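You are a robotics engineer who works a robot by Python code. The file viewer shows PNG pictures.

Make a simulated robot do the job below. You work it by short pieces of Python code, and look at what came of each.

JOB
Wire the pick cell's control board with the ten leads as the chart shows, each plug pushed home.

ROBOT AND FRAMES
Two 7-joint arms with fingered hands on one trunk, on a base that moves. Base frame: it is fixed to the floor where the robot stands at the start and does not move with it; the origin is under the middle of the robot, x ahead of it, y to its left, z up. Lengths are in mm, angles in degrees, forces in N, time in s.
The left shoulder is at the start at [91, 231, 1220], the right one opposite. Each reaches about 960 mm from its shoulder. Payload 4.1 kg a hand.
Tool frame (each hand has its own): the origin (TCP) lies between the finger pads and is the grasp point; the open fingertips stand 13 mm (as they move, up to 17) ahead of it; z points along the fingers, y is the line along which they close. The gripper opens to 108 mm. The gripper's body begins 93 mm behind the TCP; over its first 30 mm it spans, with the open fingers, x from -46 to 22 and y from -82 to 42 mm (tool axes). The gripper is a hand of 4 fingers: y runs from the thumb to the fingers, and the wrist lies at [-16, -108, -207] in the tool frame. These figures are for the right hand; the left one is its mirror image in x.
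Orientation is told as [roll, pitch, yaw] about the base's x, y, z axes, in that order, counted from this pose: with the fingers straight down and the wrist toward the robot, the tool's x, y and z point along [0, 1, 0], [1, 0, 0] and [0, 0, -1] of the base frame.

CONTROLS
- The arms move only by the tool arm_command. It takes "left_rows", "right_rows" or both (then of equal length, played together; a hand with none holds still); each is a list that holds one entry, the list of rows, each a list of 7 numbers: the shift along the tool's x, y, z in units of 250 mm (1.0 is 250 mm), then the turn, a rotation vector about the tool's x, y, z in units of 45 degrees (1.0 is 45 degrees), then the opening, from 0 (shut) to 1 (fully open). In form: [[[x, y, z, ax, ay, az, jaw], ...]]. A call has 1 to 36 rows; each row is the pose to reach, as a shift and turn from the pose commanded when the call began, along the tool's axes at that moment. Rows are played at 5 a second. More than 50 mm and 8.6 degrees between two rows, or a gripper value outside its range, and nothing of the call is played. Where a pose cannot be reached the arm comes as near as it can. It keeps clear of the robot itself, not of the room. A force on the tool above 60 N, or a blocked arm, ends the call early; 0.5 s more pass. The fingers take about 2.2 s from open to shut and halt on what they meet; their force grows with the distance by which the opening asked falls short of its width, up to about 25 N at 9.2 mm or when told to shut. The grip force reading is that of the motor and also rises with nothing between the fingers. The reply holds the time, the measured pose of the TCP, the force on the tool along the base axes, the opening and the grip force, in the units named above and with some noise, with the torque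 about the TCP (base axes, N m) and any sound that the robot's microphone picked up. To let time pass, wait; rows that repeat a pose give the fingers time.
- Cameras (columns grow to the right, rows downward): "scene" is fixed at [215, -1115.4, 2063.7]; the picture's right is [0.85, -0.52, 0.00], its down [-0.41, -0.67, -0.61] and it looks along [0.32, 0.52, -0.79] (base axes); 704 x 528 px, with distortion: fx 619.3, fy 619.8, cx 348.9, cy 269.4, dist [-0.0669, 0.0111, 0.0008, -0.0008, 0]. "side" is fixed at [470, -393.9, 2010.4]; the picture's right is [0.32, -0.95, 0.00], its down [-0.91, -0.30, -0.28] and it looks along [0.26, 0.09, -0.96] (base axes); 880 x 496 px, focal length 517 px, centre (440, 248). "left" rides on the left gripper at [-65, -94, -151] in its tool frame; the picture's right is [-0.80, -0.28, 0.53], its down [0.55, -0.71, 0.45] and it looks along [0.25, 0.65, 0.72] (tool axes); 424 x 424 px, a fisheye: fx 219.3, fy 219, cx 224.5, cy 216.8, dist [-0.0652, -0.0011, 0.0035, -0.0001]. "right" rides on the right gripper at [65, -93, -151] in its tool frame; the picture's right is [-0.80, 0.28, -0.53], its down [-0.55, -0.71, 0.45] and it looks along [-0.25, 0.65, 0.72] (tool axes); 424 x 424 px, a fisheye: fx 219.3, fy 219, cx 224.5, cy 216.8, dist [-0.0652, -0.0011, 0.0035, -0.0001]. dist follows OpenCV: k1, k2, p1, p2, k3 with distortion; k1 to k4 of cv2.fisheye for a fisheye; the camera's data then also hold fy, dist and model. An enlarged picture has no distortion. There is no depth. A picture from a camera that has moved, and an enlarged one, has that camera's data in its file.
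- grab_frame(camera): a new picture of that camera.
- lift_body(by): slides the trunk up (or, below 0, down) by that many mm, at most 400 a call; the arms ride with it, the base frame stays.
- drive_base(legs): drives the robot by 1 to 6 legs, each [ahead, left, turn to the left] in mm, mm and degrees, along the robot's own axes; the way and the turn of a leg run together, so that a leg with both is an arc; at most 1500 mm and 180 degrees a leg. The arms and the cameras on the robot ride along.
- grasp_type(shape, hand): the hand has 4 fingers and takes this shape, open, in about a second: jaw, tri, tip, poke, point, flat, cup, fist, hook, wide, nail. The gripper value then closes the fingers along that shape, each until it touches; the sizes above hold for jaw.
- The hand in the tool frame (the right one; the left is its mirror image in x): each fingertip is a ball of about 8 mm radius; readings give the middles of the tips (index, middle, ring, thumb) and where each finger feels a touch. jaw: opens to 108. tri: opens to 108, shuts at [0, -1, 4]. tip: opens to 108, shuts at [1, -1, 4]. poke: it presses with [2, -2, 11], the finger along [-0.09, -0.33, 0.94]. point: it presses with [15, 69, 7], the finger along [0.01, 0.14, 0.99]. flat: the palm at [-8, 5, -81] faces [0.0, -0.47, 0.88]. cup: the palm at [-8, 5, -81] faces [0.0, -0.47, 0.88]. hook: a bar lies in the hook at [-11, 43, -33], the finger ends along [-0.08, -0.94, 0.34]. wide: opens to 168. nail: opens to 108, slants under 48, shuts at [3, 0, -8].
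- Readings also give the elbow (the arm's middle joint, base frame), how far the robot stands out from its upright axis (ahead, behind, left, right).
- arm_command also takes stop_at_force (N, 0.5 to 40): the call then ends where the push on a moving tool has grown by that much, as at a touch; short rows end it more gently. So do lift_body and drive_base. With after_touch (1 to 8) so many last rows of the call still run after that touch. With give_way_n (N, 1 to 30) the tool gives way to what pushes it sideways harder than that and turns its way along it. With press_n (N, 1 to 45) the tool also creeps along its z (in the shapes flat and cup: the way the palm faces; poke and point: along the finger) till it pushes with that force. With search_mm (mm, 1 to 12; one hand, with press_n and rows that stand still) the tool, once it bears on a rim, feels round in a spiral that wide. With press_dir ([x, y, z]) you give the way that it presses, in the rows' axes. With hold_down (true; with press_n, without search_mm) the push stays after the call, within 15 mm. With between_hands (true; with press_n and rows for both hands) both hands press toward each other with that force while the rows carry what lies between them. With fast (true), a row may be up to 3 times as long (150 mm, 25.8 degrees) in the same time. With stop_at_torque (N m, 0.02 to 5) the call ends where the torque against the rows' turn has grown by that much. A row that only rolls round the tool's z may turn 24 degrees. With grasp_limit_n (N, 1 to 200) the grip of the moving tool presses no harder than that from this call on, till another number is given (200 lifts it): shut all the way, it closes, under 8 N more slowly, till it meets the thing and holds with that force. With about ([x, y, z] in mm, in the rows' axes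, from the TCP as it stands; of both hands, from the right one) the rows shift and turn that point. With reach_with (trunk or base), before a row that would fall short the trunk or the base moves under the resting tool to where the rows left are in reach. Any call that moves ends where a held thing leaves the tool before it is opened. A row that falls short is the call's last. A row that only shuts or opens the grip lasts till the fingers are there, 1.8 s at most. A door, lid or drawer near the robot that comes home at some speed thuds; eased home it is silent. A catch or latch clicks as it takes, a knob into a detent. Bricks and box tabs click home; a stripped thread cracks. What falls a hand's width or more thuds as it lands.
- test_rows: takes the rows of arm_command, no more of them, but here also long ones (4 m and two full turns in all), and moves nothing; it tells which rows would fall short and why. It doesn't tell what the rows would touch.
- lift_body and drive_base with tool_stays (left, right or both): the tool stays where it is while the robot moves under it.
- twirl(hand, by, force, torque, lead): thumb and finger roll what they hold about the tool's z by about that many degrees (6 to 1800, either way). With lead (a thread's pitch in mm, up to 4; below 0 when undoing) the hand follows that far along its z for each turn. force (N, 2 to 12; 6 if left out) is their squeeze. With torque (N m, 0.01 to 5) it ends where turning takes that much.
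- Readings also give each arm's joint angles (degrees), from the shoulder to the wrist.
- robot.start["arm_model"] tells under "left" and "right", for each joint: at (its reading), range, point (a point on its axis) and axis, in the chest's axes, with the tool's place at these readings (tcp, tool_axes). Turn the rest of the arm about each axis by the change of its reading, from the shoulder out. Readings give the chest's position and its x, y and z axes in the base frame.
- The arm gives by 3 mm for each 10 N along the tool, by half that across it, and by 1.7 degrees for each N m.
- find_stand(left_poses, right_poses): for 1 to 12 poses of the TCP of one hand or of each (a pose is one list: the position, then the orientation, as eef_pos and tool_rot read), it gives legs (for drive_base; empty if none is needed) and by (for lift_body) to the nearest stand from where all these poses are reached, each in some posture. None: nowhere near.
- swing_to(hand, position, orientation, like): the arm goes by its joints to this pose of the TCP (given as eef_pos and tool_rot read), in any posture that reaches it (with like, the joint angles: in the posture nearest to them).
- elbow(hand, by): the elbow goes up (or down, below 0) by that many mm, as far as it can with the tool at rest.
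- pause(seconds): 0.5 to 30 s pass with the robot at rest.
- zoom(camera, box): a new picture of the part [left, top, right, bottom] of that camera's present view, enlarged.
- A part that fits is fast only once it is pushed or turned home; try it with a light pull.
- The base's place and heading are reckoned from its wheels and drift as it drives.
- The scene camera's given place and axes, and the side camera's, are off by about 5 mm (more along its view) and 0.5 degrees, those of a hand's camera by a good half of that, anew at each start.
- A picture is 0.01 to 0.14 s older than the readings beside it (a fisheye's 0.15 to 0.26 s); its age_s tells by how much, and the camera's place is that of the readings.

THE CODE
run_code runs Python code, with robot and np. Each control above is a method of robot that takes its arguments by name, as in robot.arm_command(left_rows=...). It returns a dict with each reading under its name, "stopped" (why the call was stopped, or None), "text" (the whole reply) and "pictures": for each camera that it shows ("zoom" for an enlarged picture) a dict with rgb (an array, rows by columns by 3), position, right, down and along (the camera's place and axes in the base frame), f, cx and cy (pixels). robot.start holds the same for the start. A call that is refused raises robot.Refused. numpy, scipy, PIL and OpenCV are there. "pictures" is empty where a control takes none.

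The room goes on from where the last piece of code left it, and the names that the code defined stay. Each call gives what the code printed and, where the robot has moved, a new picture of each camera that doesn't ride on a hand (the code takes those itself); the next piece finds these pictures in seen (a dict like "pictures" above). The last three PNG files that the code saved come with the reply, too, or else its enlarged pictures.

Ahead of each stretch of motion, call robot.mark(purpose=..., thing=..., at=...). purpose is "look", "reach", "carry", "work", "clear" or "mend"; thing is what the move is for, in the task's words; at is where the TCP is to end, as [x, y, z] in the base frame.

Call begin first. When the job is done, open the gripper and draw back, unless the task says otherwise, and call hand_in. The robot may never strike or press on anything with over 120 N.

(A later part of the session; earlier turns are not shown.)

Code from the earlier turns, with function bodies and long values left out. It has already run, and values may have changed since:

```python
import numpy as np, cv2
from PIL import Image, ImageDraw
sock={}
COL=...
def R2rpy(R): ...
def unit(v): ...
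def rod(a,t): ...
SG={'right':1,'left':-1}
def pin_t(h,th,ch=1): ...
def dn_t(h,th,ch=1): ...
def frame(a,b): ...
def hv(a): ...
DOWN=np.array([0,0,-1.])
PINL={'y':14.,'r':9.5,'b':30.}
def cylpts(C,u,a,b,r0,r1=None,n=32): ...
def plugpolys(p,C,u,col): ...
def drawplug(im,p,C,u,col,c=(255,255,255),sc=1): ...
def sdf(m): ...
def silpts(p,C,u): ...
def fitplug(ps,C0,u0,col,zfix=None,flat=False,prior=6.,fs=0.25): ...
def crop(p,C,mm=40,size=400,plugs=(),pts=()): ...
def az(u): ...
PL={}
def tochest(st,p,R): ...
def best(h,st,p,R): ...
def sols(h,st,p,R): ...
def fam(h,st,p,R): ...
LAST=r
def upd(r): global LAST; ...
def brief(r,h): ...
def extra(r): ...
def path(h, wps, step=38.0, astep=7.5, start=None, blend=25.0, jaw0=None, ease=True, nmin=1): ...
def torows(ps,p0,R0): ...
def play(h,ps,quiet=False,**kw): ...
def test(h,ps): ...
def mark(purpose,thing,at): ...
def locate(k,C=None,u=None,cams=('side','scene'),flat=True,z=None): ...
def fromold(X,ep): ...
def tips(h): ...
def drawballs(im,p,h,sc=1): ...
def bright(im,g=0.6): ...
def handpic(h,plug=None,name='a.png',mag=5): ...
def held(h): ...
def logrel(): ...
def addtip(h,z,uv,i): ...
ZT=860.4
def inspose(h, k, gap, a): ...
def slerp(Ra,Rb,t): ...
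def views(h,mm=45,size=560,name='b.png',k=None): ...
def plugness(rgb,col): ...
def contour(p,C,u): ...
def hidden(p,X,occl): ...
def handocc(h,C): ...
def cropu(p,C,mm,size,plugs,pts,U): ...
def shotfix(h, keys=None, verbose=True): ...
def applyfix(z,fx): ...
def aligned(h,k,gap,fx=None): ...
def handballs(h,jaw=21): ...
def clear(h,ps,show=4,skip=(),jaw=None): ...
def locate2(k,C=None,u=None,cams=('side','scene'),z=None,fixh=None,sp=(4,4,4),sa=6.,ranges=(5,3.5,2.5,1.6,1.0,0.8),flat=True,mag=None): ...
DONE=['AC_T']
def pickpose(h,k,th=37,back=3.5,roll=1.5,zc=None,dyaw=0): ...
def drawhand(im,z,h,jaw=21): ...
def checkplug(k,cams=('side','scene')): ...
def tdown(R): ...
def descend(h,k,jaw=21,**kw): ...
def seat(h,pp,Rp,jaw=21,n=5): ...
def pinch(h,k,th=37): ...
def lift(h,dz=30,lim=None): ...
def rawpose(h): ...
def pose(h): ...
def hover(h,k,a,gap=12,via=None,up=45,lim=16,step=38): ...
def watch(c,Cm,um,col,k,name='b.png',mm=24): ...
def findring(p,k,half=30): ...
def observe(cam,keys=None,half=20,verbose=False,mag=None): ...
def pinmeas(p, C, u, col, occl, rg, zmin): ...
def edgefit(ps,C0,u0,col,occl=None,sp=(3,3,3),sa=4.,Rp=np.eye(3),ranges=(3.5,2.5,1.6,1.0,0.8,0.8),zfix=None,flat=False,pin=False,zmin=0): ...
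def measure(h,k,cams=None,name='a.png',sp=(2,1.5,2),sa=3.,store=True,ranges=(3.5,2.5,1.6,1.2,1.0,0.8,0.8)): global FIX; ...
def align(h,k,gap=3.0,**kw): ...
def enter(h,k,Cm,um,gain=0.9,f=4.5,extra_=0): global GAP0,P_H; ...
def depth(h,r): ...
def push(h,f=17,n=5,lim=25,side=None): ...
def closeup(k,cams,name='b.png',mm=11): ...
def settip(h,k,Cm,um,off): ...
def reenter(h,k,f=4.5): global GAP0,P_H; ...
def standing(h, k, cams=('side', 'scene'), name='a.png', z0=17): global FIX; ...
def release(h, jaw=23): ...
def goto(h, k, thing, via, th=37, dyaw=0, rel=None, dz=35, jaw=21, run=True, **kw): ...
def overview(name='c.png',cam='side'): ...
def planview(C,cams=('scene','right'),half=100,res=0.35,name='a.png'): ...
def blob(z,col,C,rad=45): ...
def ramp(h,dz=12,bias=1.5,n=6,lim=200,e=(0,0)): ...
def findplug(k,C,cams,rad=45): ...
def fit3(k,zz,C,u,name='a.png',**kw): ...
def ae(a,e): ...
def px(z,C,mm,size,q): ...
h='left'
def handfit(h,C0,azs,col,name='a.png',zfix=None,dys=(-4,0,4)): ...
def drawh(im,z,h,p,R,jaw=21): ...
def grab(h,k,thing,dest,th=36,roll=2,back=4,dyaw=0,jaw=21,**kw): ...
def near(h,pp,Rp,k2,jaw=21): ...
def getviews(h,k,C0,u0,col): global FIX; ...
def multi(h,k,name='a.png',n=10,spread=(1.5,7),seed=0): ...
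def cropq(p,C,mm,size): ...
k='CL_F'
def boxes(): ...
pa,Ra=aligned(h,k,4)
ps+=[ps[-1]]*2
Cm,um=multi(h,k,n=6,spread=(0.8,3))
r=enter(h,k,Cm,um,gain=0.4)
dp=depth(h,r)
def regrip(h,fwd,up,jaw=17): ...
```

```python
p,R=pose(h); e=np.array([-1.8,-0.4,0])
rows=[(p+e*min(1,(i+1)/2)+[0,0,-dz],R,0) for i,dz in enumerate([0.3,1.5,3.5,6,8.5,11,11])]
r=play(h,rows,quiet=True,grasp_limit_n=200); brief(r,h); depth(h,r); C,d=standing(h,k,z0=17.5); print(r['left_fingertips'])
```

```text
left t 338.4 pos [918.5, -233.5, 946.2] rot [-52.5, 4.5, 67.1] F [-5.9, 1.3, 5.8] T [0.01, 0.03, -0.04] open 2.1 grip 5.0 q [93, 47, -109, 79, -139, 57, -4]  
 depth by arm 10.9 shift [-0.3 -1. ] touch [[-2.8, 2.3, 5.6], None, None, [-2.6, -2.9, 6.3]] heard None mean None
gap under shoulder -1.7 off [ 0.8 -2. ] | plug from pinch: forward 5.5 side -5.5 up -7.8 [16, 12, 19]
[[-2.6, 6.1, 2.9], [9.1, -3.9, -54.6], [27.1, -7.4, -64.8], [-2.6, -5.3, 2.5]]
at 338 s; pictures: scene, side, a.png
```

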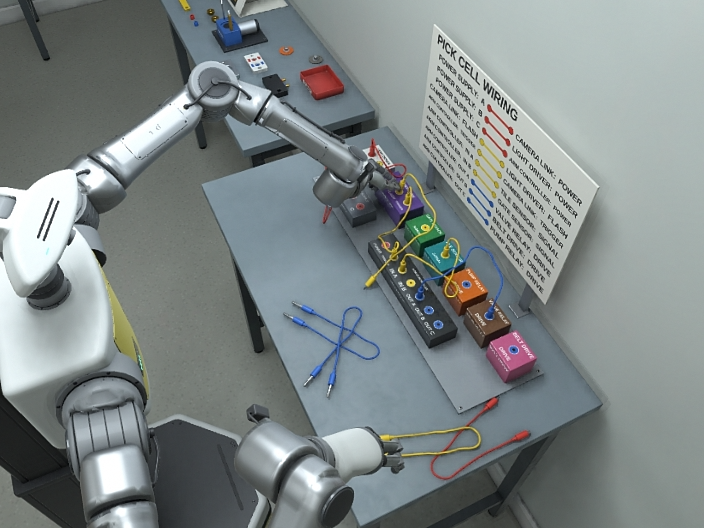

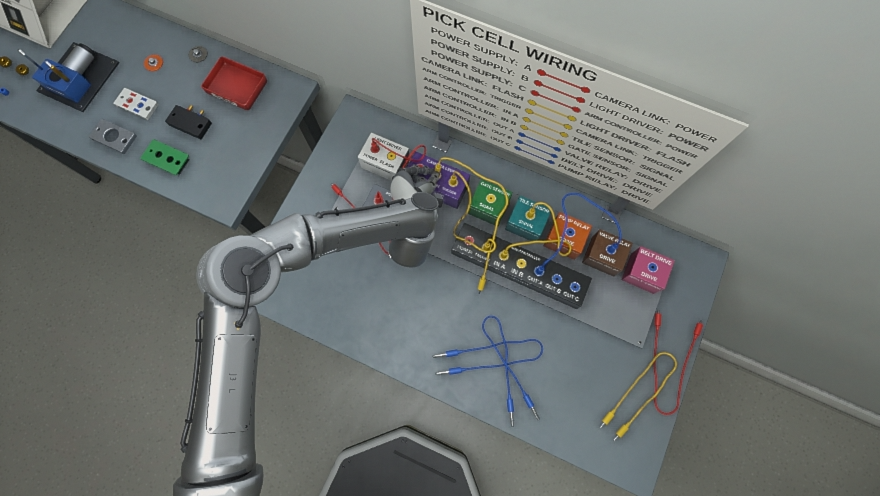

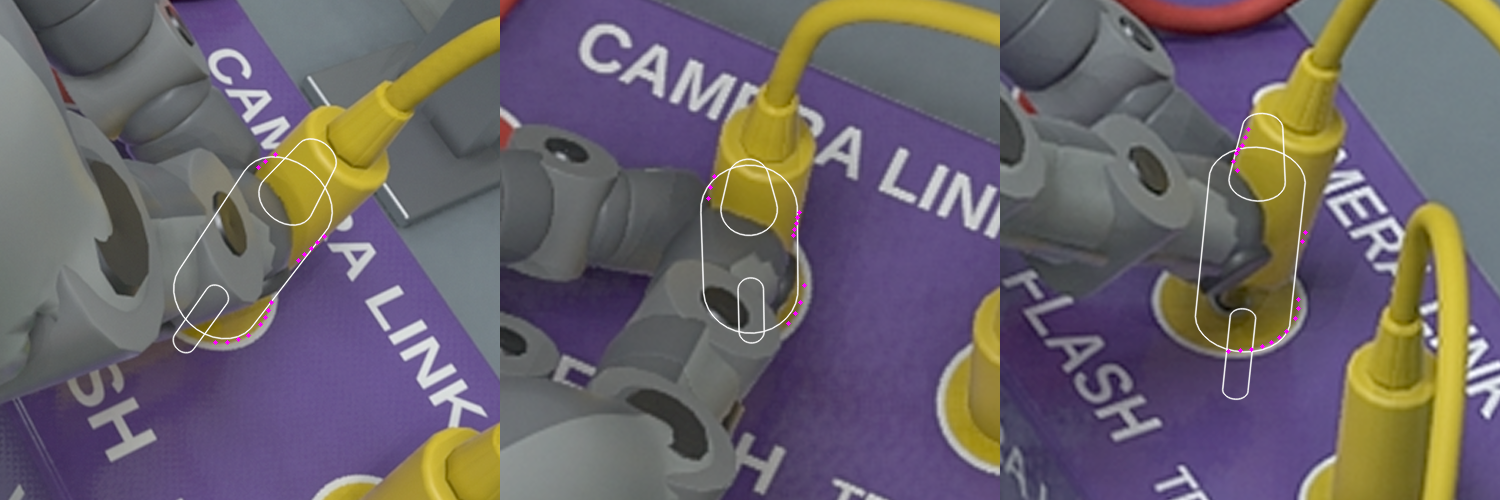

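```python
def leanfit(h,k,C0,u0,name='a.png',n=8,seed=0,occ=True):
    col=COL[k]; ps=getviews(h,k,np.array(C0),u0,col); Rc,t,p=FIX; R=Rc@pose(h)[1]; rg=np.random.default_rng(seed); B=[]
    T=(tips(h)+t)[[0,3]]; oc=[(T[0]+R@np.array([0,18*s,-30*s]),8+2*s) for s in np.linspace(0,1,5)]+[(T[1]+R@np.array([0,-17*s,-32*s]),8.5+3*s) for s in np.linspace(0,1,5)]
    for i in range(n):
        u1=unit(u0+(rg.normal(size=3)*0.08 if i else 0)); C1=np.array(C0)+(rg.normal(size=3)*1.3 if i else 0)
        o=edgefit(ps,C1,u1,col,(lambda C:oc) if occ else None,sp=(3,3,3),sa=8,ranges=(3.5,2.5,1.6,1.2,1.0,0.8,0.8),pin=True,zmin=sock[k][2])
        B.append(((sum(o[2]['n'])+4*sum(o[2]['pin']))/(0.5+o[2]['rms']),o))
    B.sort(key=lambda a:-a[0]); m=T.mean(0); fw=unit(R[:,2]*[1,1,0])
    for s,o in B[:3]: d=o[0]-m; print(round(s),'C',o[0]-sock[k],'tip',o[0]+o[1]*(13+PINL[col])-sock[k],'lean',np.degrees(o[1][:2]),'fwd/side/up',round(d@fw,1),round(d@R[:,1],1),round(d[2],1),o[2]['n'])
    C,u,info,U=B[0][1]
    Image.fromarray(np.hstack([bright(cropu(z,C,32,440,[(C,u,col)],[sock[k]],a),0.75) for z,a in zip(ps,U)])).save(name); return C,u
C,u=leanfit(h,k,sock[k]+[4.5,-1.5,21],unit([-0.22,0.08,-1]))
```

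```text
206 C [ 4.5 -1.5 20.8] tip [-0.2  0.7 -5.7] lean [-10.    4.7] fwd/side/up 8.5 -4.4 1.8 [33, 30, 33, 34]
205 C [ 4.5 -1.5 20.9] tip [-0.1  0.8 -5.6] lean [-9.8  4.9] fwd/side/up 8.5 -4.4 1.9 [34, 30, 31, 34]
203 C [ 4.5 -1.5 20.8] tip [-0.1  0.8 -5.7] lean [-9.9  4.8] fwd/side/up 8.5 -4.4 1.7 [33, 30, 32, 35]
at 338 s; pictures: a.png
```

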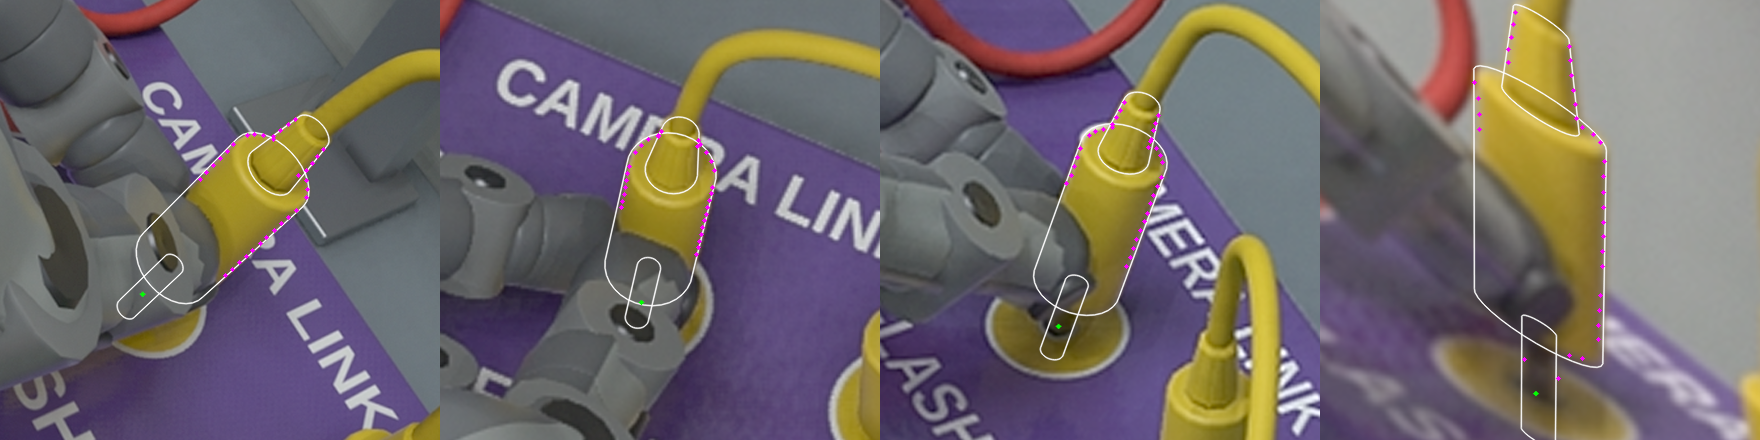

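```python
mark('mend','yellow plug in CAMERA LINK FLASH',sock[k]+[0,0,27])
p,R=pose(h); Rc,t,_=FIX; m=(tips(h)+t)[[0,3]].mean(0); fw=unit(R[:,2]*[1,1,0])
# the open tips' middle in the tool frame
mo=np.array([0.3,-1.5,4.2]); Tg=sock[k]+[3.5,-1.2,24.5]+fw*0.5; p2=Tg-t-R@mo; print(p2-p)
F=np.array(LAST['left_ft_force']); rel=F*np.array([0.3,0.3,0.55])
rows=[(p+rel*0.6,R,19),(p+rel,R,19),((p+p2)/2+rel,R,19),(p2+rel,R,19),(p2+rel,R,19),(p2+rel,R,19)]
r=play(h,rows,quiet=True); brief(r,h); print(r['left_touch'],r['left_fingertips'],pose(h)[0]-p2)
C,u=leanfit(h,k,sock[k]+[3.2,-1.2,21],unit([-0.15,0.06,-1]))
```

```text
[ 6.8 -5.3  8.5]
left t 339.7 pos [924.4, -240.0, 954.6] rot [-52.5, 4.4, 67.1] F [0.3, 0.0, -0.4] T [0.02, 0.01, -0.01] open 19.6 grip 0.0 q [94, 47, -109, 78, -138, 57, -6]  
Traceback (most recent call last):
  File "code172", line 7, in <module>
    r=play(h,rows,quiet=True); brief(r,h); print(r['left_touch'],r['left_fingertips'],pose(h)[0]-p2)
                                                 ~^^^^^^^^^^^^^^
KeyError: 'left_touch'
at 340 s; pictures: scene, side
```

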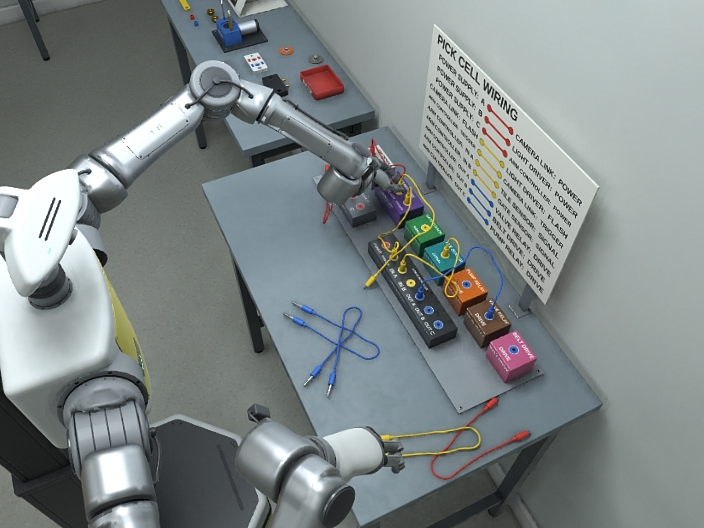

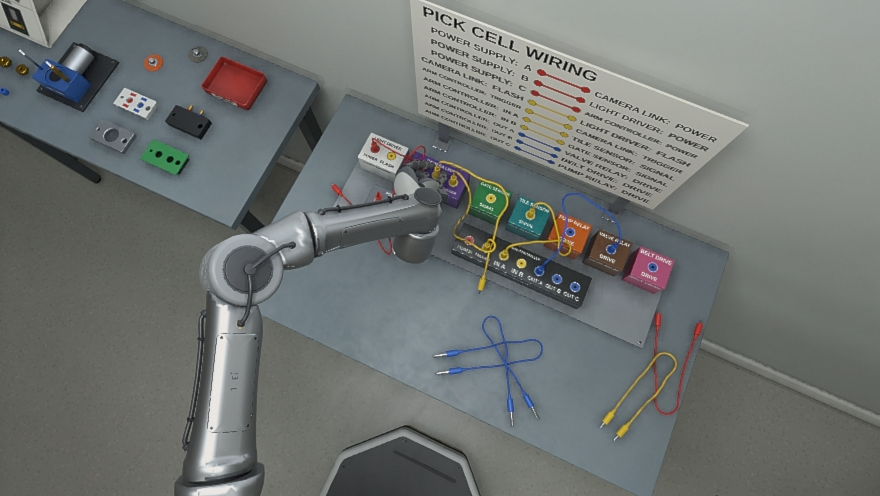

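```python
print(r['left_fingertips'],pose(h)[0]-p2)
C,u=leanfit(h,k,sock[k]+[3.2,-1.2,21],unit([-0.15,0.06,-1]))
```

```text
[[-0.1, 17.3, 4.1], [9.2, -4.2, -51.0], [27.1, -7.8, -59.8], [1.6, -17.8, 3.2]] [-0.3 -0.8  0.9]
152 C [ 0.1 -2.1 22.4] tip [-0.7 -0.5 -4.5] lean [-1.7  3.4] fwd/side/up -3.3 -2.5 -1.9 [33, 25, 21, 19]
151 C [ 0.1 -2.1 22.4] tip [-0.5 -0.3 -4.6] lean [-1.3  3.8] fwd/side/up -3.3 -2.5 -2.0 [32, 25, 21, 19]
151 C [ 0.  -2.1 22.5] tip [-1.2 -0.8 -4.4] lean [-2.5  2.9] fwd/side/up -3.4 -2.6 -1.8 [32, 25, 22, 21]
at 340 s; pictures: a.png
```

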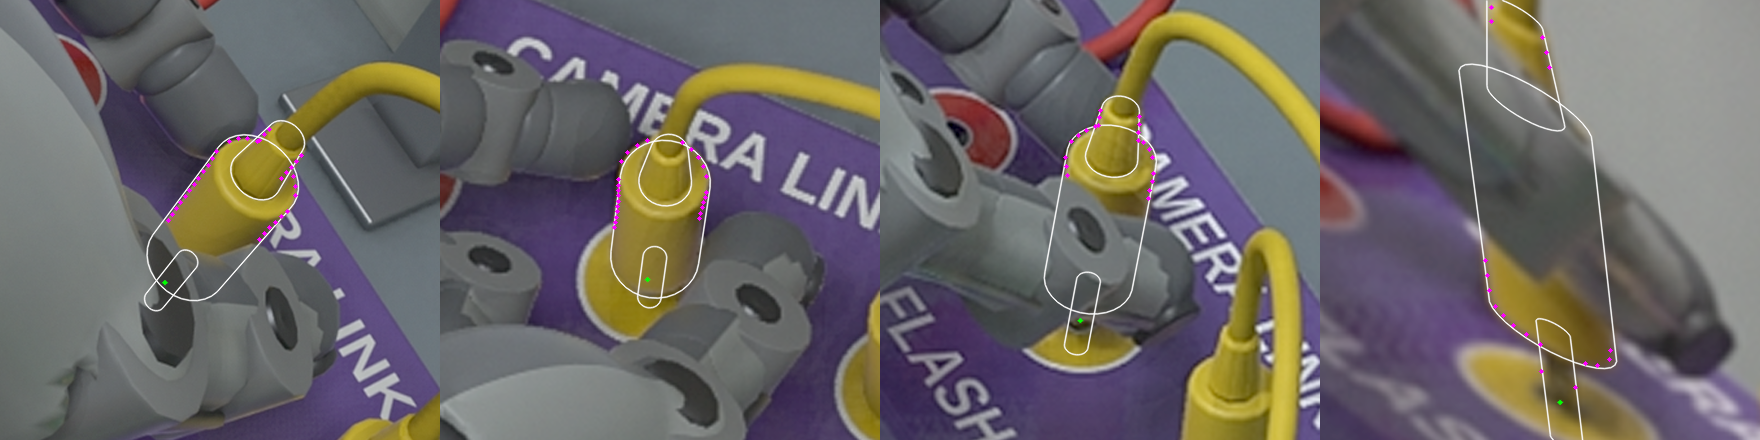

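```python
p,R=pose(h); p2=p-fw*3.2+R[:,1]*[1,1,0]*0.4+[0,0,1.5]
r=play(h,[(p2,R,19),(p2,R,0),(p2,R,0)],quiet=True,grasp_limit_n=16); brief(r,h); print(r.get('left_touch'),r['left_fingertips'])
C,u=leanfit(h,k,sock[k]+[0,-0.5,22],DOWN,n=5)
```

```text
left t 341.4 pos [923.2, -238.5, 955.6] rot [-52.2, 4.5, 66.9] F [-1.0, -1.3, 0.0] T [-0.03, 0.03, 0.01] open 10.6 grip 15.5 q [94, 47, -109, 79, -138, 57, -6]  
[[-1.6, 6.9, 4.4], None, None, [-1.9, -6.0, 4.6]] [[-1.9, 11.0, 3.9], [8.2, -3.0, -58.8], [27.6, -6.5, -67.6], [-0.8, -11.4, 1.8]]
153 C [ 1.2 -0.9 21.9] tip [-0.3 -0.4 -5.1] lean [-3.2  1. ] fwd/side/up 0.2 -1.1 -5.6 [24, 21, 19, 24]
153 C [ 1.2 -0.9 21.8] tip [-0.4 -0.6 -5.1] lean [-3.5  0.7] fwd/side/up 0.2 -1.1 -5.6 [24, 20, 20, 24]
153 C [ 1.3 -0.8 21.8] tip [-0.2 -0.3 -5.1] lean [-3.1  1.2] fwd/side/up 0.2 -1.1 -5.6 [24, 21, 19, 24]
at 341 s; pictures: scene, side, a.png
```

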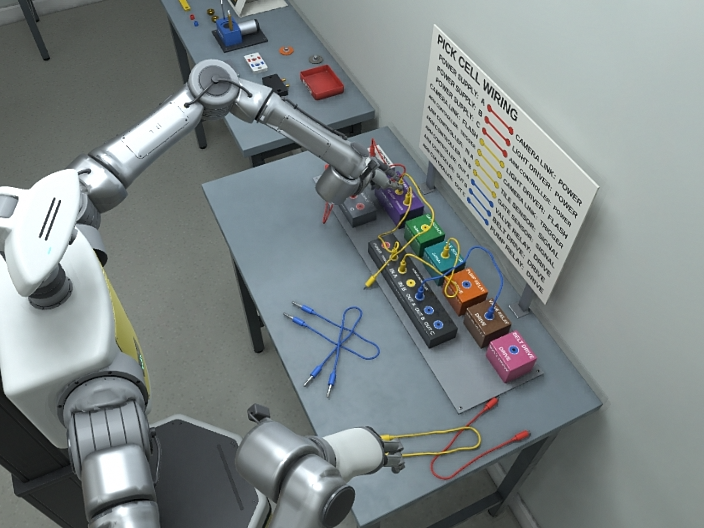

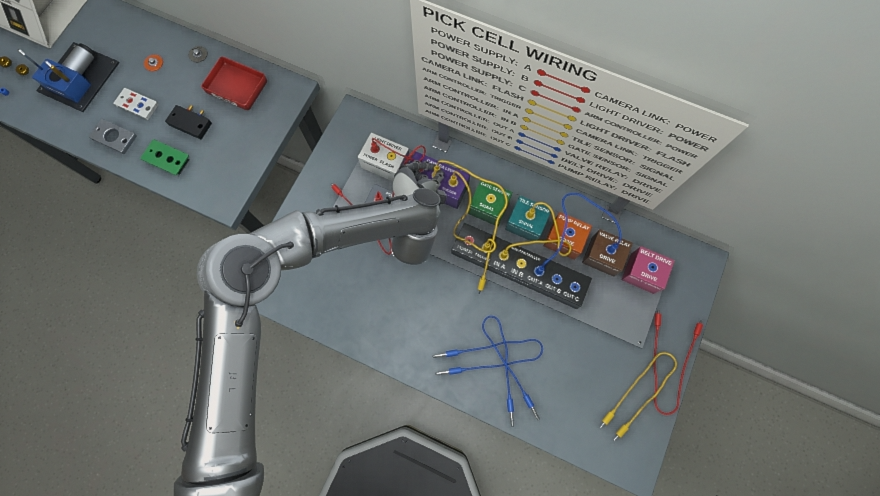

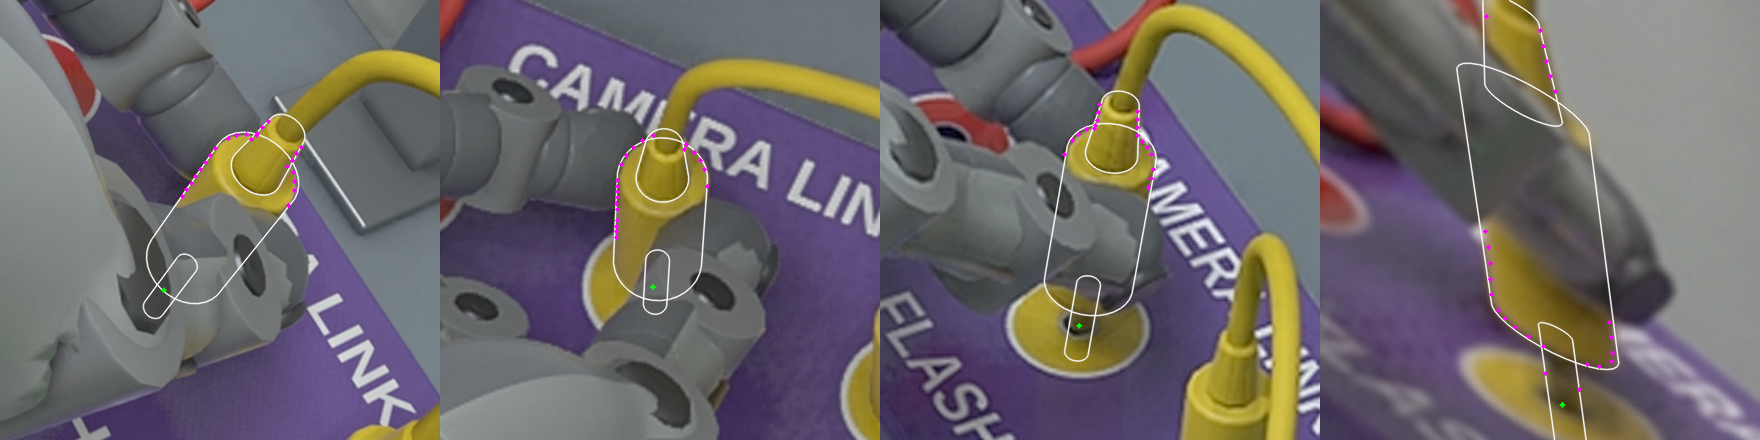

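```python
r=ramp(h,11,0.0,6,e=(-0.3,0.3)); dp=depth(h,r); C,u=leanfit(h,k,sock[k]+[0.8,-0.5,17.5],DOWN,n=4); print(r['left_fingertips'])
```

```text
left t 343.3 pos [922.8, -237.6, 951.0] rot [-52.8, 4.4, 67.1] F [-1.0, 1.2, 9.8] T [0.02, -0.06, 0.03] open 9.5 grip 24.8 q [93, 47, -109, 78, -139, 57, -5]  
 depth by arm 6.4 shift [ 3.5 -5. ] touch [[-1.5, 6.9, 3.5], None, None, [-2.3, -6.0, 2.5]] heard None mean None
 depth by arm 6.4 shift [ 3.5 -5. ] touch [[-1.5, 6.9, 3.5], None, None, [-2.3, -6.0, 2.5]] heard None mean None
141 C [ 0.8 -0.1 18.1] tip [-0.3  0.1 -8.9] lean [-2.2  0.3] fwd/side/up -0.3 -1.1 -4.8 [23, 17, 23, 19]
141 C [ 0.7 -0.1 18.1] tip [-0.4 -0.1 -8.9] lean [-2.5  0.1] fwd/side/up -0.3 -1.2 -4.8 [24, 17, 23, 18]
141 C [ 0.7 -0.1 18.1] tip [-0.4 -0.  -8.9] lean [-2.3  0.2] fwd/side/up -0.3 -1.2 -4.8 [24, 17, 23, 19]
[[-1.7, 11.3, 4.3], [8.9, -2.4, -62.9], [26.9, -3.4, -70.5], [-0.8, -11.4, 1.8]]
at 343 s; pictures: scene, side, a.png
```

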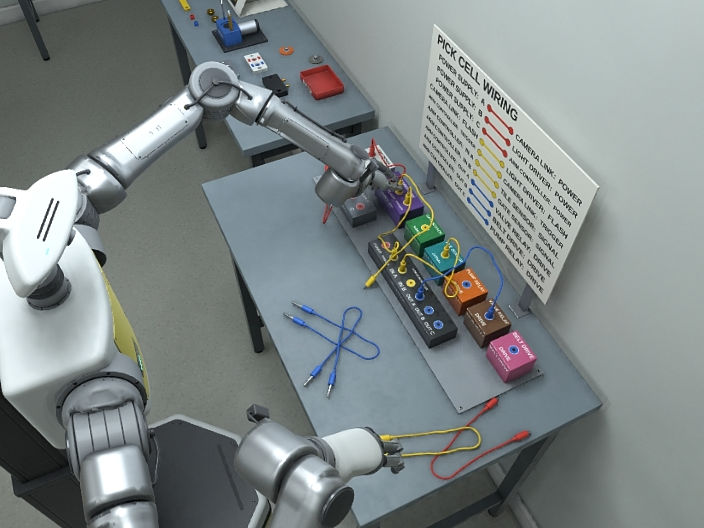

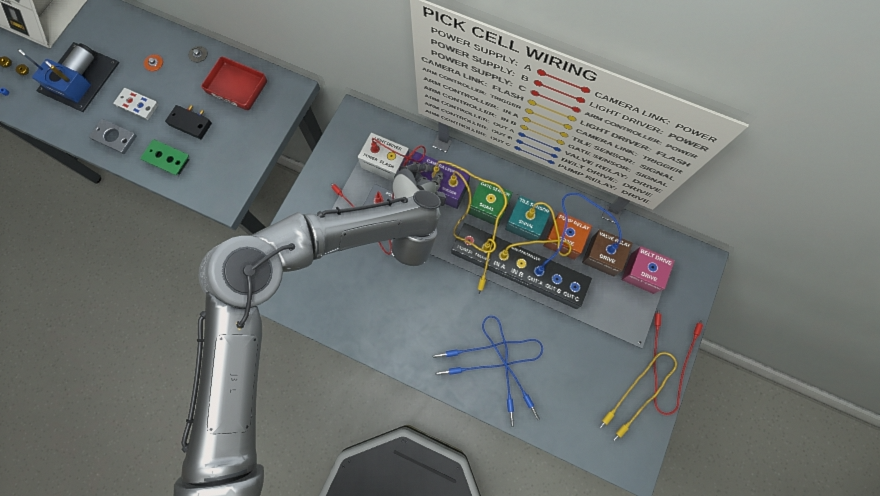

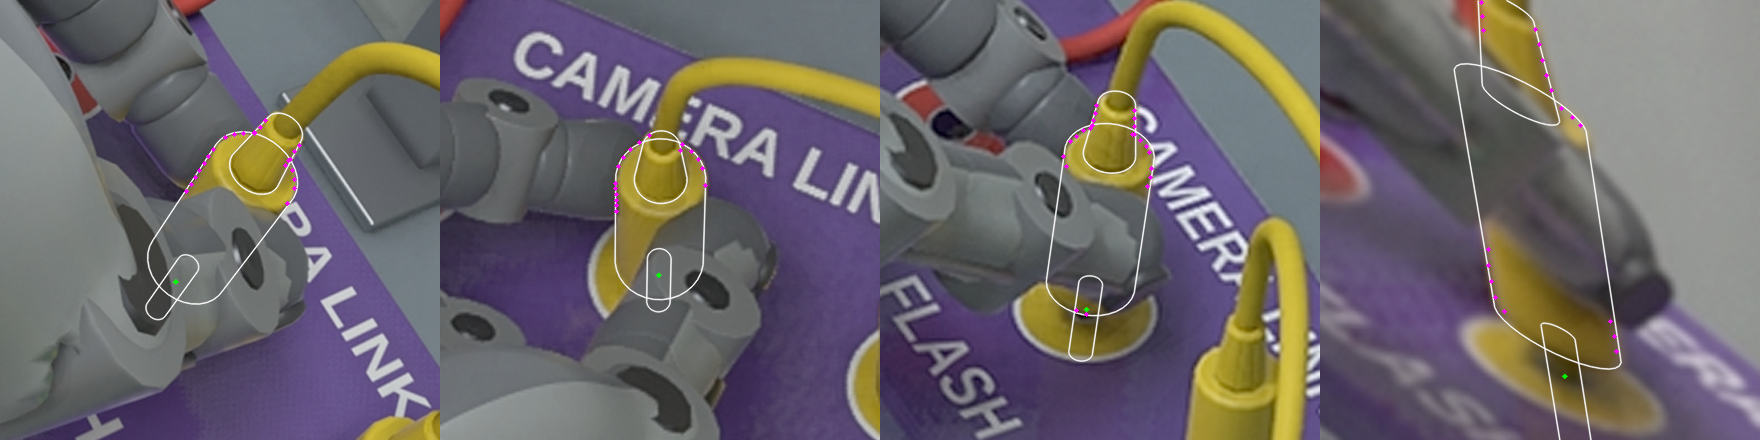

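```python
r=ramp(h,11,0.0,6); C,d=standing(h,k,z0=13.5); print(r['left_fingertips'])
```

```text
left t 345.2 pos [921.6, -237.9, 945.1] rot [-53.0, 4.3, 66.9] F [-4.3, -0.7, 20.4] T [-0.02, -0.04, 0.02] open 9.6 grip 25.0 q [92, 46, -109, 78, -140, 57, -4]  
 depth by arm 11.7 shift [ 3.6 -5.4] touch [[-2.0, 7.0, 3.8], None, None, [-1.9, -4.5, 3.7]] heard snap mean None
gap under shoulder 1.0 off [ 0.  -1.2] | plug from pinch: forward -1.0 side -2.7 up -2.1 [24, 12, 19]
[[-1.7, 11.0, 3.7], [8.9, -2.4, -62.9], [26.9, -3.4, -70.5], [-1.0, -10.0, 2.0]]
at 345 s; pictures: scene, side, a.png
```

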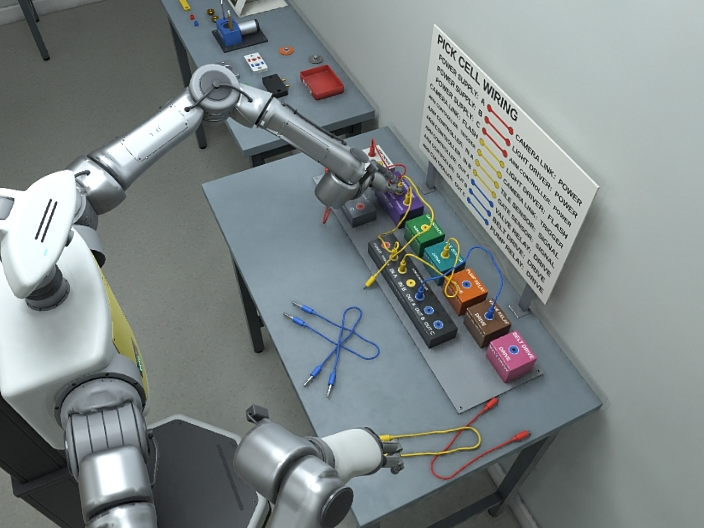

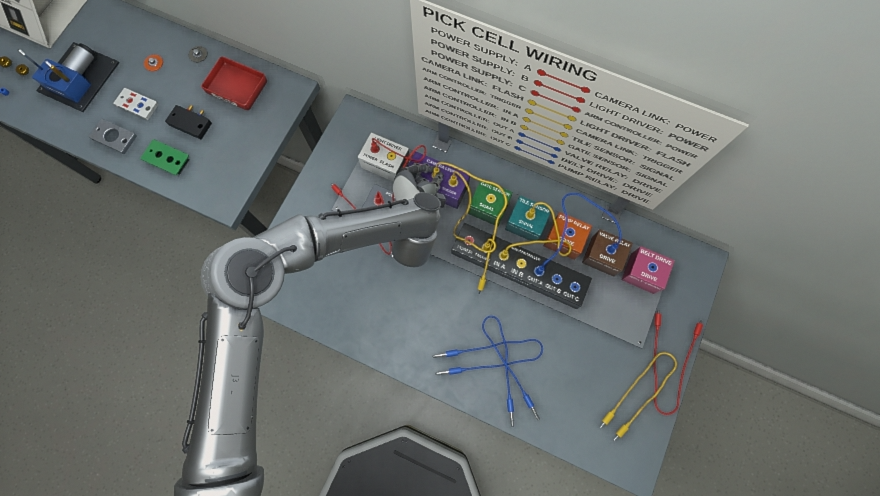

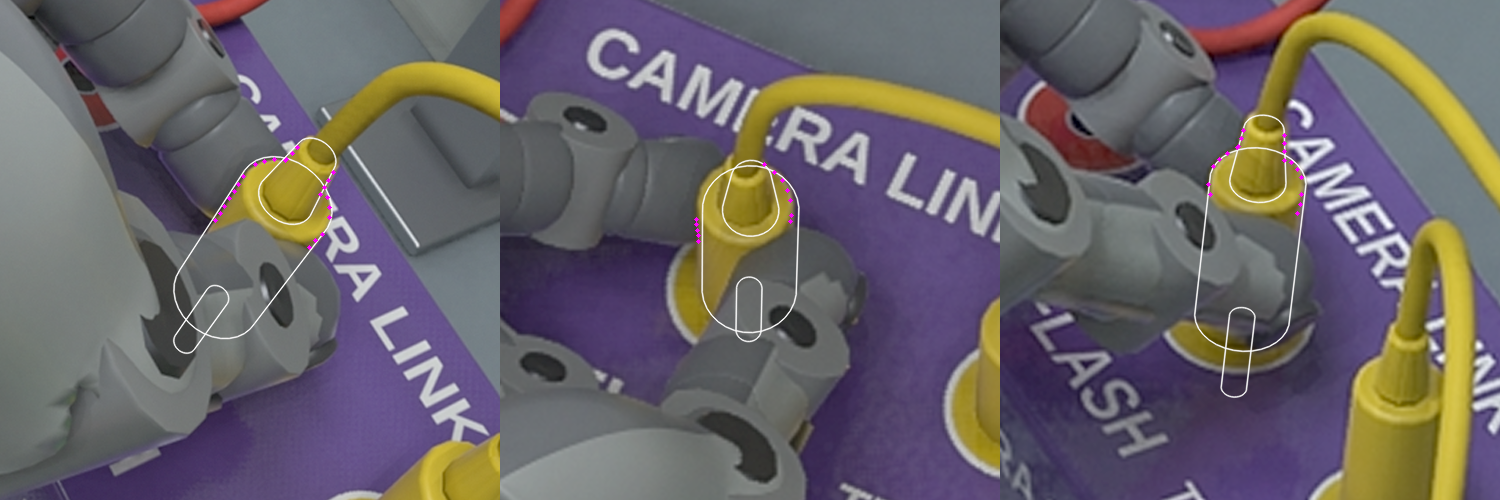

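```python
C,u=leanfit(h,k,sock[k]+[0.5,-0.2,13],DOWN,n=5,name='b.png')
DONE.append('CL_F')
X,zz=findplug('Y1b',[725,-410,880],('side','scene','right'),rad=25)
fit3('Y1b',zz,X,[ae(180,-25),ae(185,-40),ae(170,-30)])
```

```text
108 C [-1.9 -2.3 14. ] tip [ -9.1  -7.8 -11.4] lean [-15.3 -11.5] fwd/side/up -2.2 -4.5 -2.1 [12, 18, 31, 21]
100 C [-2.2 -2.9 14.6] tip [-10.3  -9.7 -10.2] lean [-17.2 -14.4] fwd/side/up -2.3 -5.2 -1.5 [13, 17, 29, 13]
100 C [-0.3 -1.1 11.4] tip [ -6.3  -5.3 -14.6] lean [-12.7  -8.8] fwd/side/up -1.3 -2.5 -4.7 [7, 18, 26, 19]
blob [ 724.2 -412.9  882.1] [0.3 0.3 0.3]
Y1b [ 723.7 -412.7  880.4] az -176.7 el -41.9 tip z 1.9 {'n': [57, 61, 48], 'pin': [1, 2, 1], 'rms': 0.14, 'tipsd': [0.16, 0.15, 0.3]}
at 345 s; pictures: b.png, a.png
```

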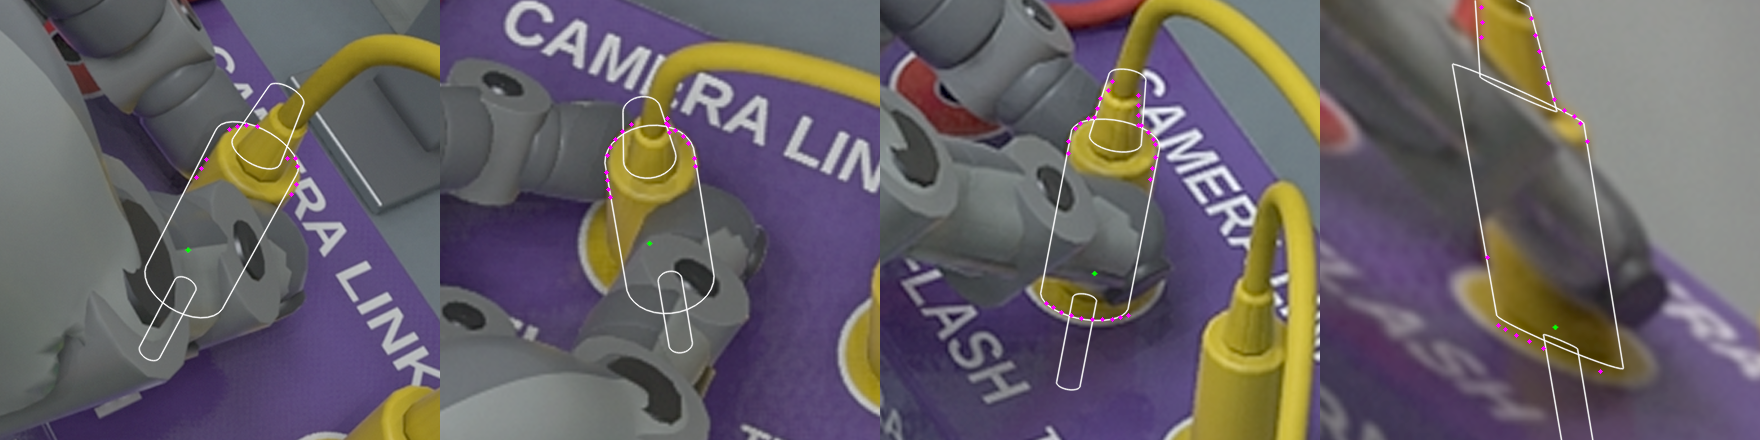

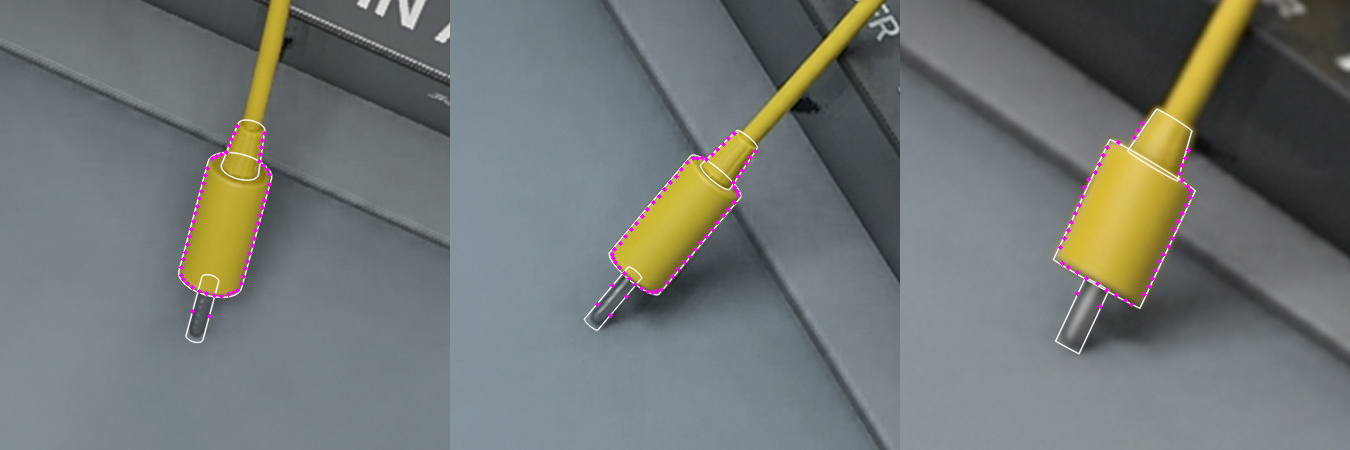

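```python
def pickpose3(h,k,th=37,back=4,roll=0,dyaw=0,dz=0):
    C,u=PL[k]; u2=rod([0,0,1.],np.radians(dyaw))@u; R=rod(u2,np.radians(roll*SG[h]))@frame(u2,DOWN)@frame(pin_t(h,th),dn_t(h,th)).T
    pc=np.array([0.2*SG[h],-1.0,4.2]); return C-back*u+[0,0,dz]-R@pc,R
def goto3(h,pp,Rp,thing,via,rel=None,dz=35,jaw=21,run=True,appr=None):
    p,R=pose(h); print('pick',end=' '); clear(h,(pp,Rp,jaw)); a=np.array([0,0,1.]) if appr is None else unit(appr)
    wps=[(p+[0,0,36]-unit(R[:,2]*[1,1,0])*8,R,21)] if rel else []
    wps+=[(np.array(v[:3],float),slerp(R,Rp,v[3]) if np.isscalar(v[3]) else v[3],jaw) for v in via]+[(pp+a*(dz+40),Rp,jaw),(pp+a*dz,Rp,jaw)]
    ps=path(h,wps,start=(p+[0,0,6],R) if rel else None,jaw0=21 if rel else None); ps+=[ps[-1]]*2; print('way',end=' '); clear(h,ps[2:])
    t=test(h,ps[:-2]+[(pp,Rp,jaw)])
    if not run or 'every row is in reach' not in t['text']: return None
    if rel:
        mark('clear',rel,wps[0][0]); rows,b=release(h); rows+=[(a_[0]+[0,0,b],a_[1],a_[2]) for a_ in ps[:2]]
        r=play(h,rows,quiet=True); ps=ps[2:]
        if r['stopped']: brief(r,h); return r
    mark('reach',thing,pp); r=play(h,ps,quiet=True); brief(r,h); return r
Image.fromarray(locate2('R1a',C=[836.2,-19.3,872.3],u=ae(59,-10),flat=False)).save('a.png')
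pp,Rp=pickpose3(h,'R1a',th=36,back=3,roll=3); print(pp,R2rpy(Rp))
via=[(880,-200,1045,0.15),(820,-60,1020,0.8)]
goto3(h,pp,Rp,'red POWER SUPPLY A lead, second plug',via,rel='yellow plug in CAMERA LINK FLASH',run=False)
```

```text
R1a [836.7 -18.6 870.5] az 59.1 el -11.9 {'n': [56, 14], 'pin': [], 'rms': 0.12, 'tipsd': [0.34, 0.43, 1.15]}
[834.6 -23.8 874.5] [ 42.1  -2.9 -30.3]
pick clear: itip/plate -2@0, index/plate 7@0, ttip/plate 9@0, index/table 13@0
way clear: 
test: every row is in reach
left fingertips at the last pose, as now bent (base frame): [[843.0, -28.0, 860.0], [811.0, -52.0, 917.0], [813.0, -44.0, 935.0], [824.0, -18.0, 861.0]]
at 345 s; pictures: scene, side, a.png
```

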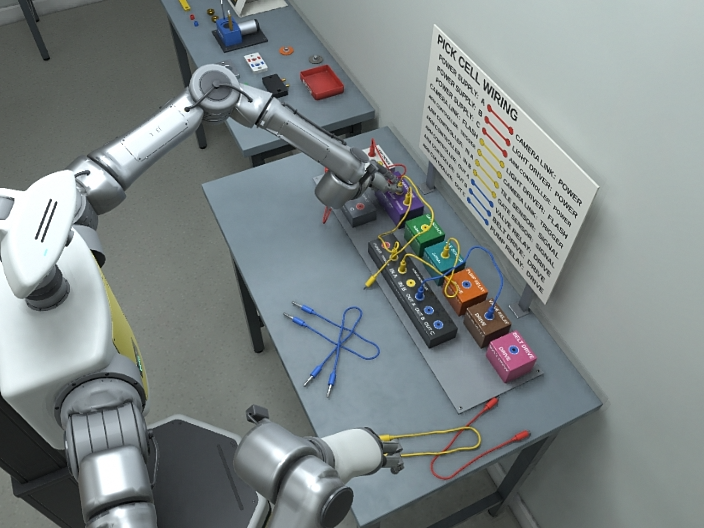

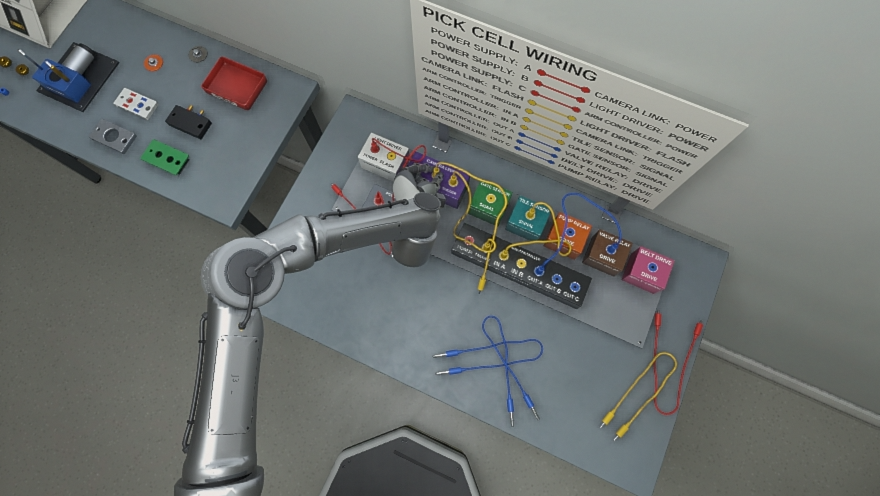

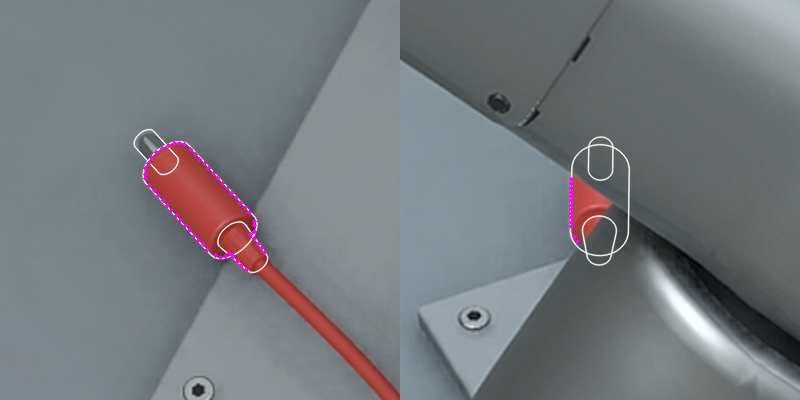

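```python
PL['R1a']=(np.array([836.4,-19.0,871.3]),ae(59,-11))
pp,Rp=pickpose3(h,'R1a',th=36,back=3,roll=7); print(pp,R2rpy(Rp))
r=goto3(h,pp,Rp,'red POWER SUPPLY A lead, second plug',via,rel='yellow plug in CAMERA LINK FLASH')
handpic(h,(PL['R1a'][0],PL['R1a'][1],'r'),'a.png',mag=4)
Image.fromarray(checkplug('CL_F')).save('b.png')
```

```text
[834.1 -24.2 875.2] [ 42.9  -6.9 -29.7]
pick clear: itip/plate -0@0, ttip/plate 8@0, index/plate 9@0, thumb/plate 11@0
way clear: 
test: every row is in reach
left fingertips at the last pose, as now bent (base frame): [[842.0, -29.0, 862.0], [807.0, -52.0, 917.0], [808.0, -43.0, 934.0], [824.0, -19.0, 861.0]]
left t 351.3 pos [833.8, -25.2, 909.2] rot [42.7, -7.1, -29.5] F [0.0, 0.0, 0.7] T [-0.01, 0.02, 0.01] open 19.8 grip 0.0 q [93, 69, -118, 95, -158, 42, -119]  
CL_F off [-0.2 -1.5 -1. ] lean [-6.  -6.3] {'n': [33, 41], 'pin': [], 'rms': 0.24, 'tipsd': [0.48, 0.38, 0.42]}
at 351 s; pictures: scene, side, a.png, b.png
```

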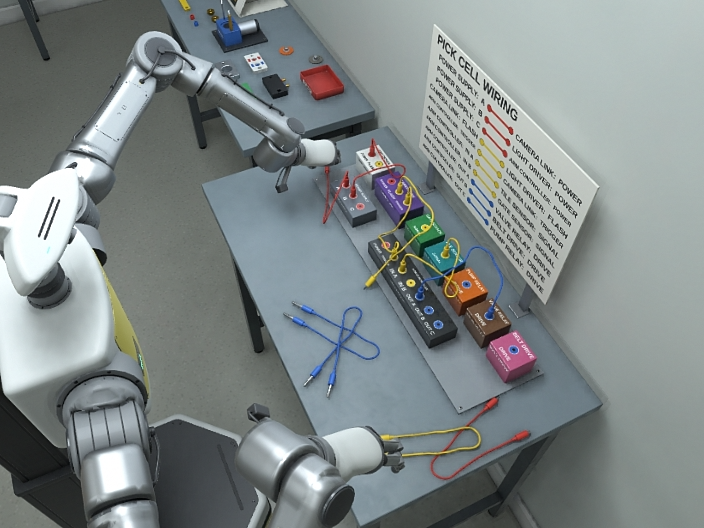

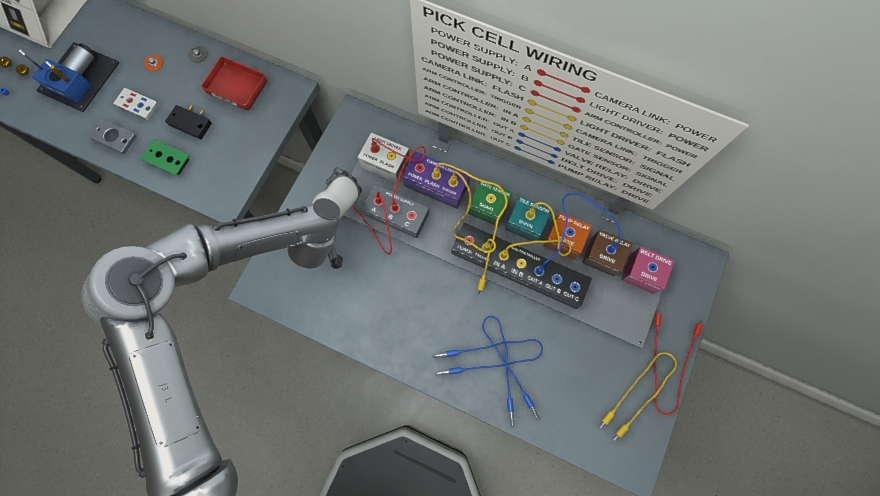

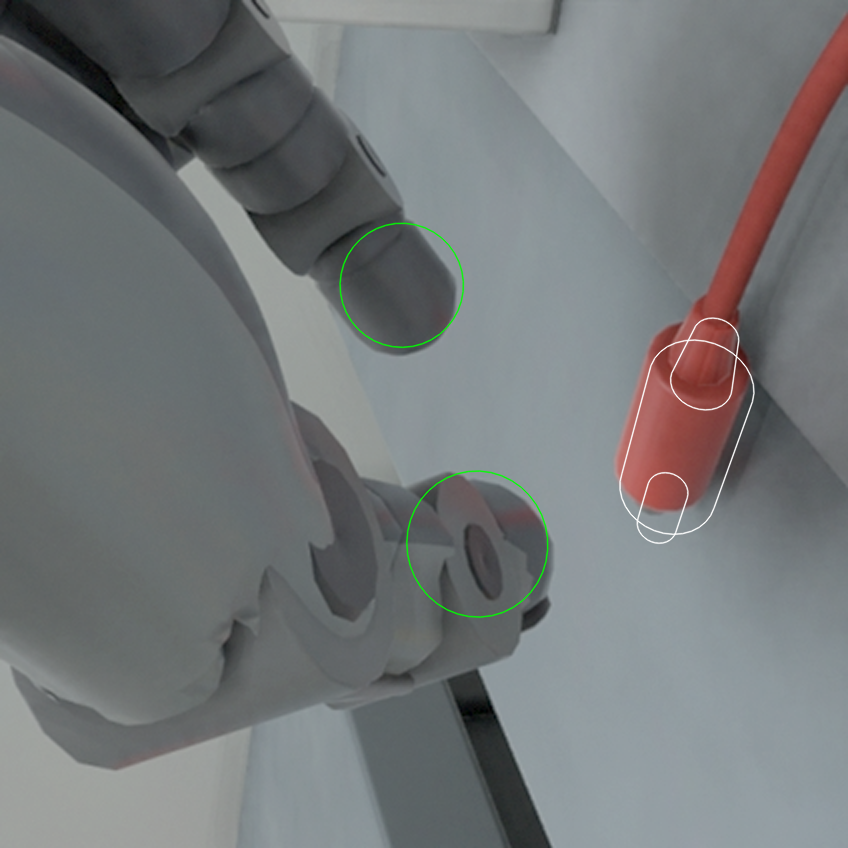

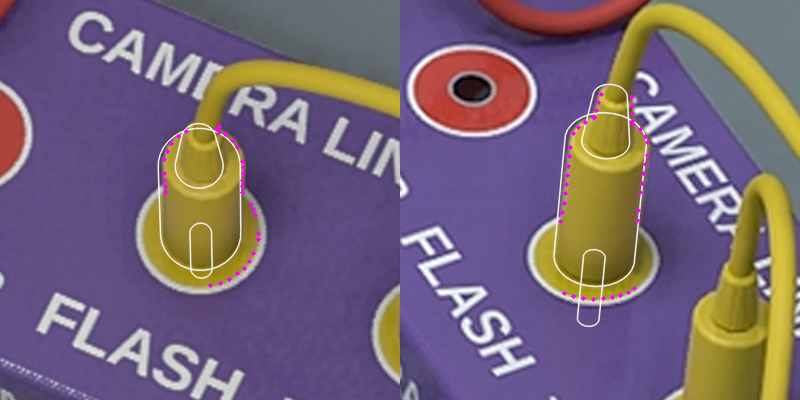

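```python
ps=path(h,[(pp+[0,0,1.0],Rp,21)],step=11,astep=4); ps+=[ps[-1]]*2
r=play(h,ps,quiet=True,stop_at_force=5); brief(r,h); print(pose(h)[0]-pp,r.get('left_touch'),tips(h)[[0,3]]-[0,0,ZT])
C,u=handfit(h,PL['R1a'][0],[PL['R1a'][1]],'r',dys=(-2,0,2))
handpic(h,(C,u,'r'),'b.png');
```

```text
left t 353.3 pos [835.3, -20.5, 875.2] rot [42.7, -7.1, -29.5] F [0.6, -0.8, 0.3] T [0.03, 0.01, 0.04] open 19.8 grip 0.1 q [88, 67, -116, 93, -162, 42, -116]  
[0.7 2.  2.3] None [[853.  -28.8  15.6]
 [819.9 -10.5  13.3]]
174 [838.7 -18.1 872.6] az 61 el -9 tool [0.6 0.8 7.4] {'n': [40], 'pin': [], 'rms': 0.03, 'tipsd': [1.58, 1.26, 0.55]}
128 [836.9 -21.1 873.2] az 47 el -14 tool [-1.6  0.8  4.6] {'n': [41], 'pin': [], 'rms': 0.12, 'tipsd': [1.64, 1.08, 0.63]}
124 [837.9 -20.6 872.9] az 48 el -13 tool [-1.2  1.4  5.5] {'n': [41], 'pin': [], 'rms': 0.13, 'tipsd': [1.66, 1.09, 0.65]}
at 353 s; pictures: scene, side, a.png, b.png
```

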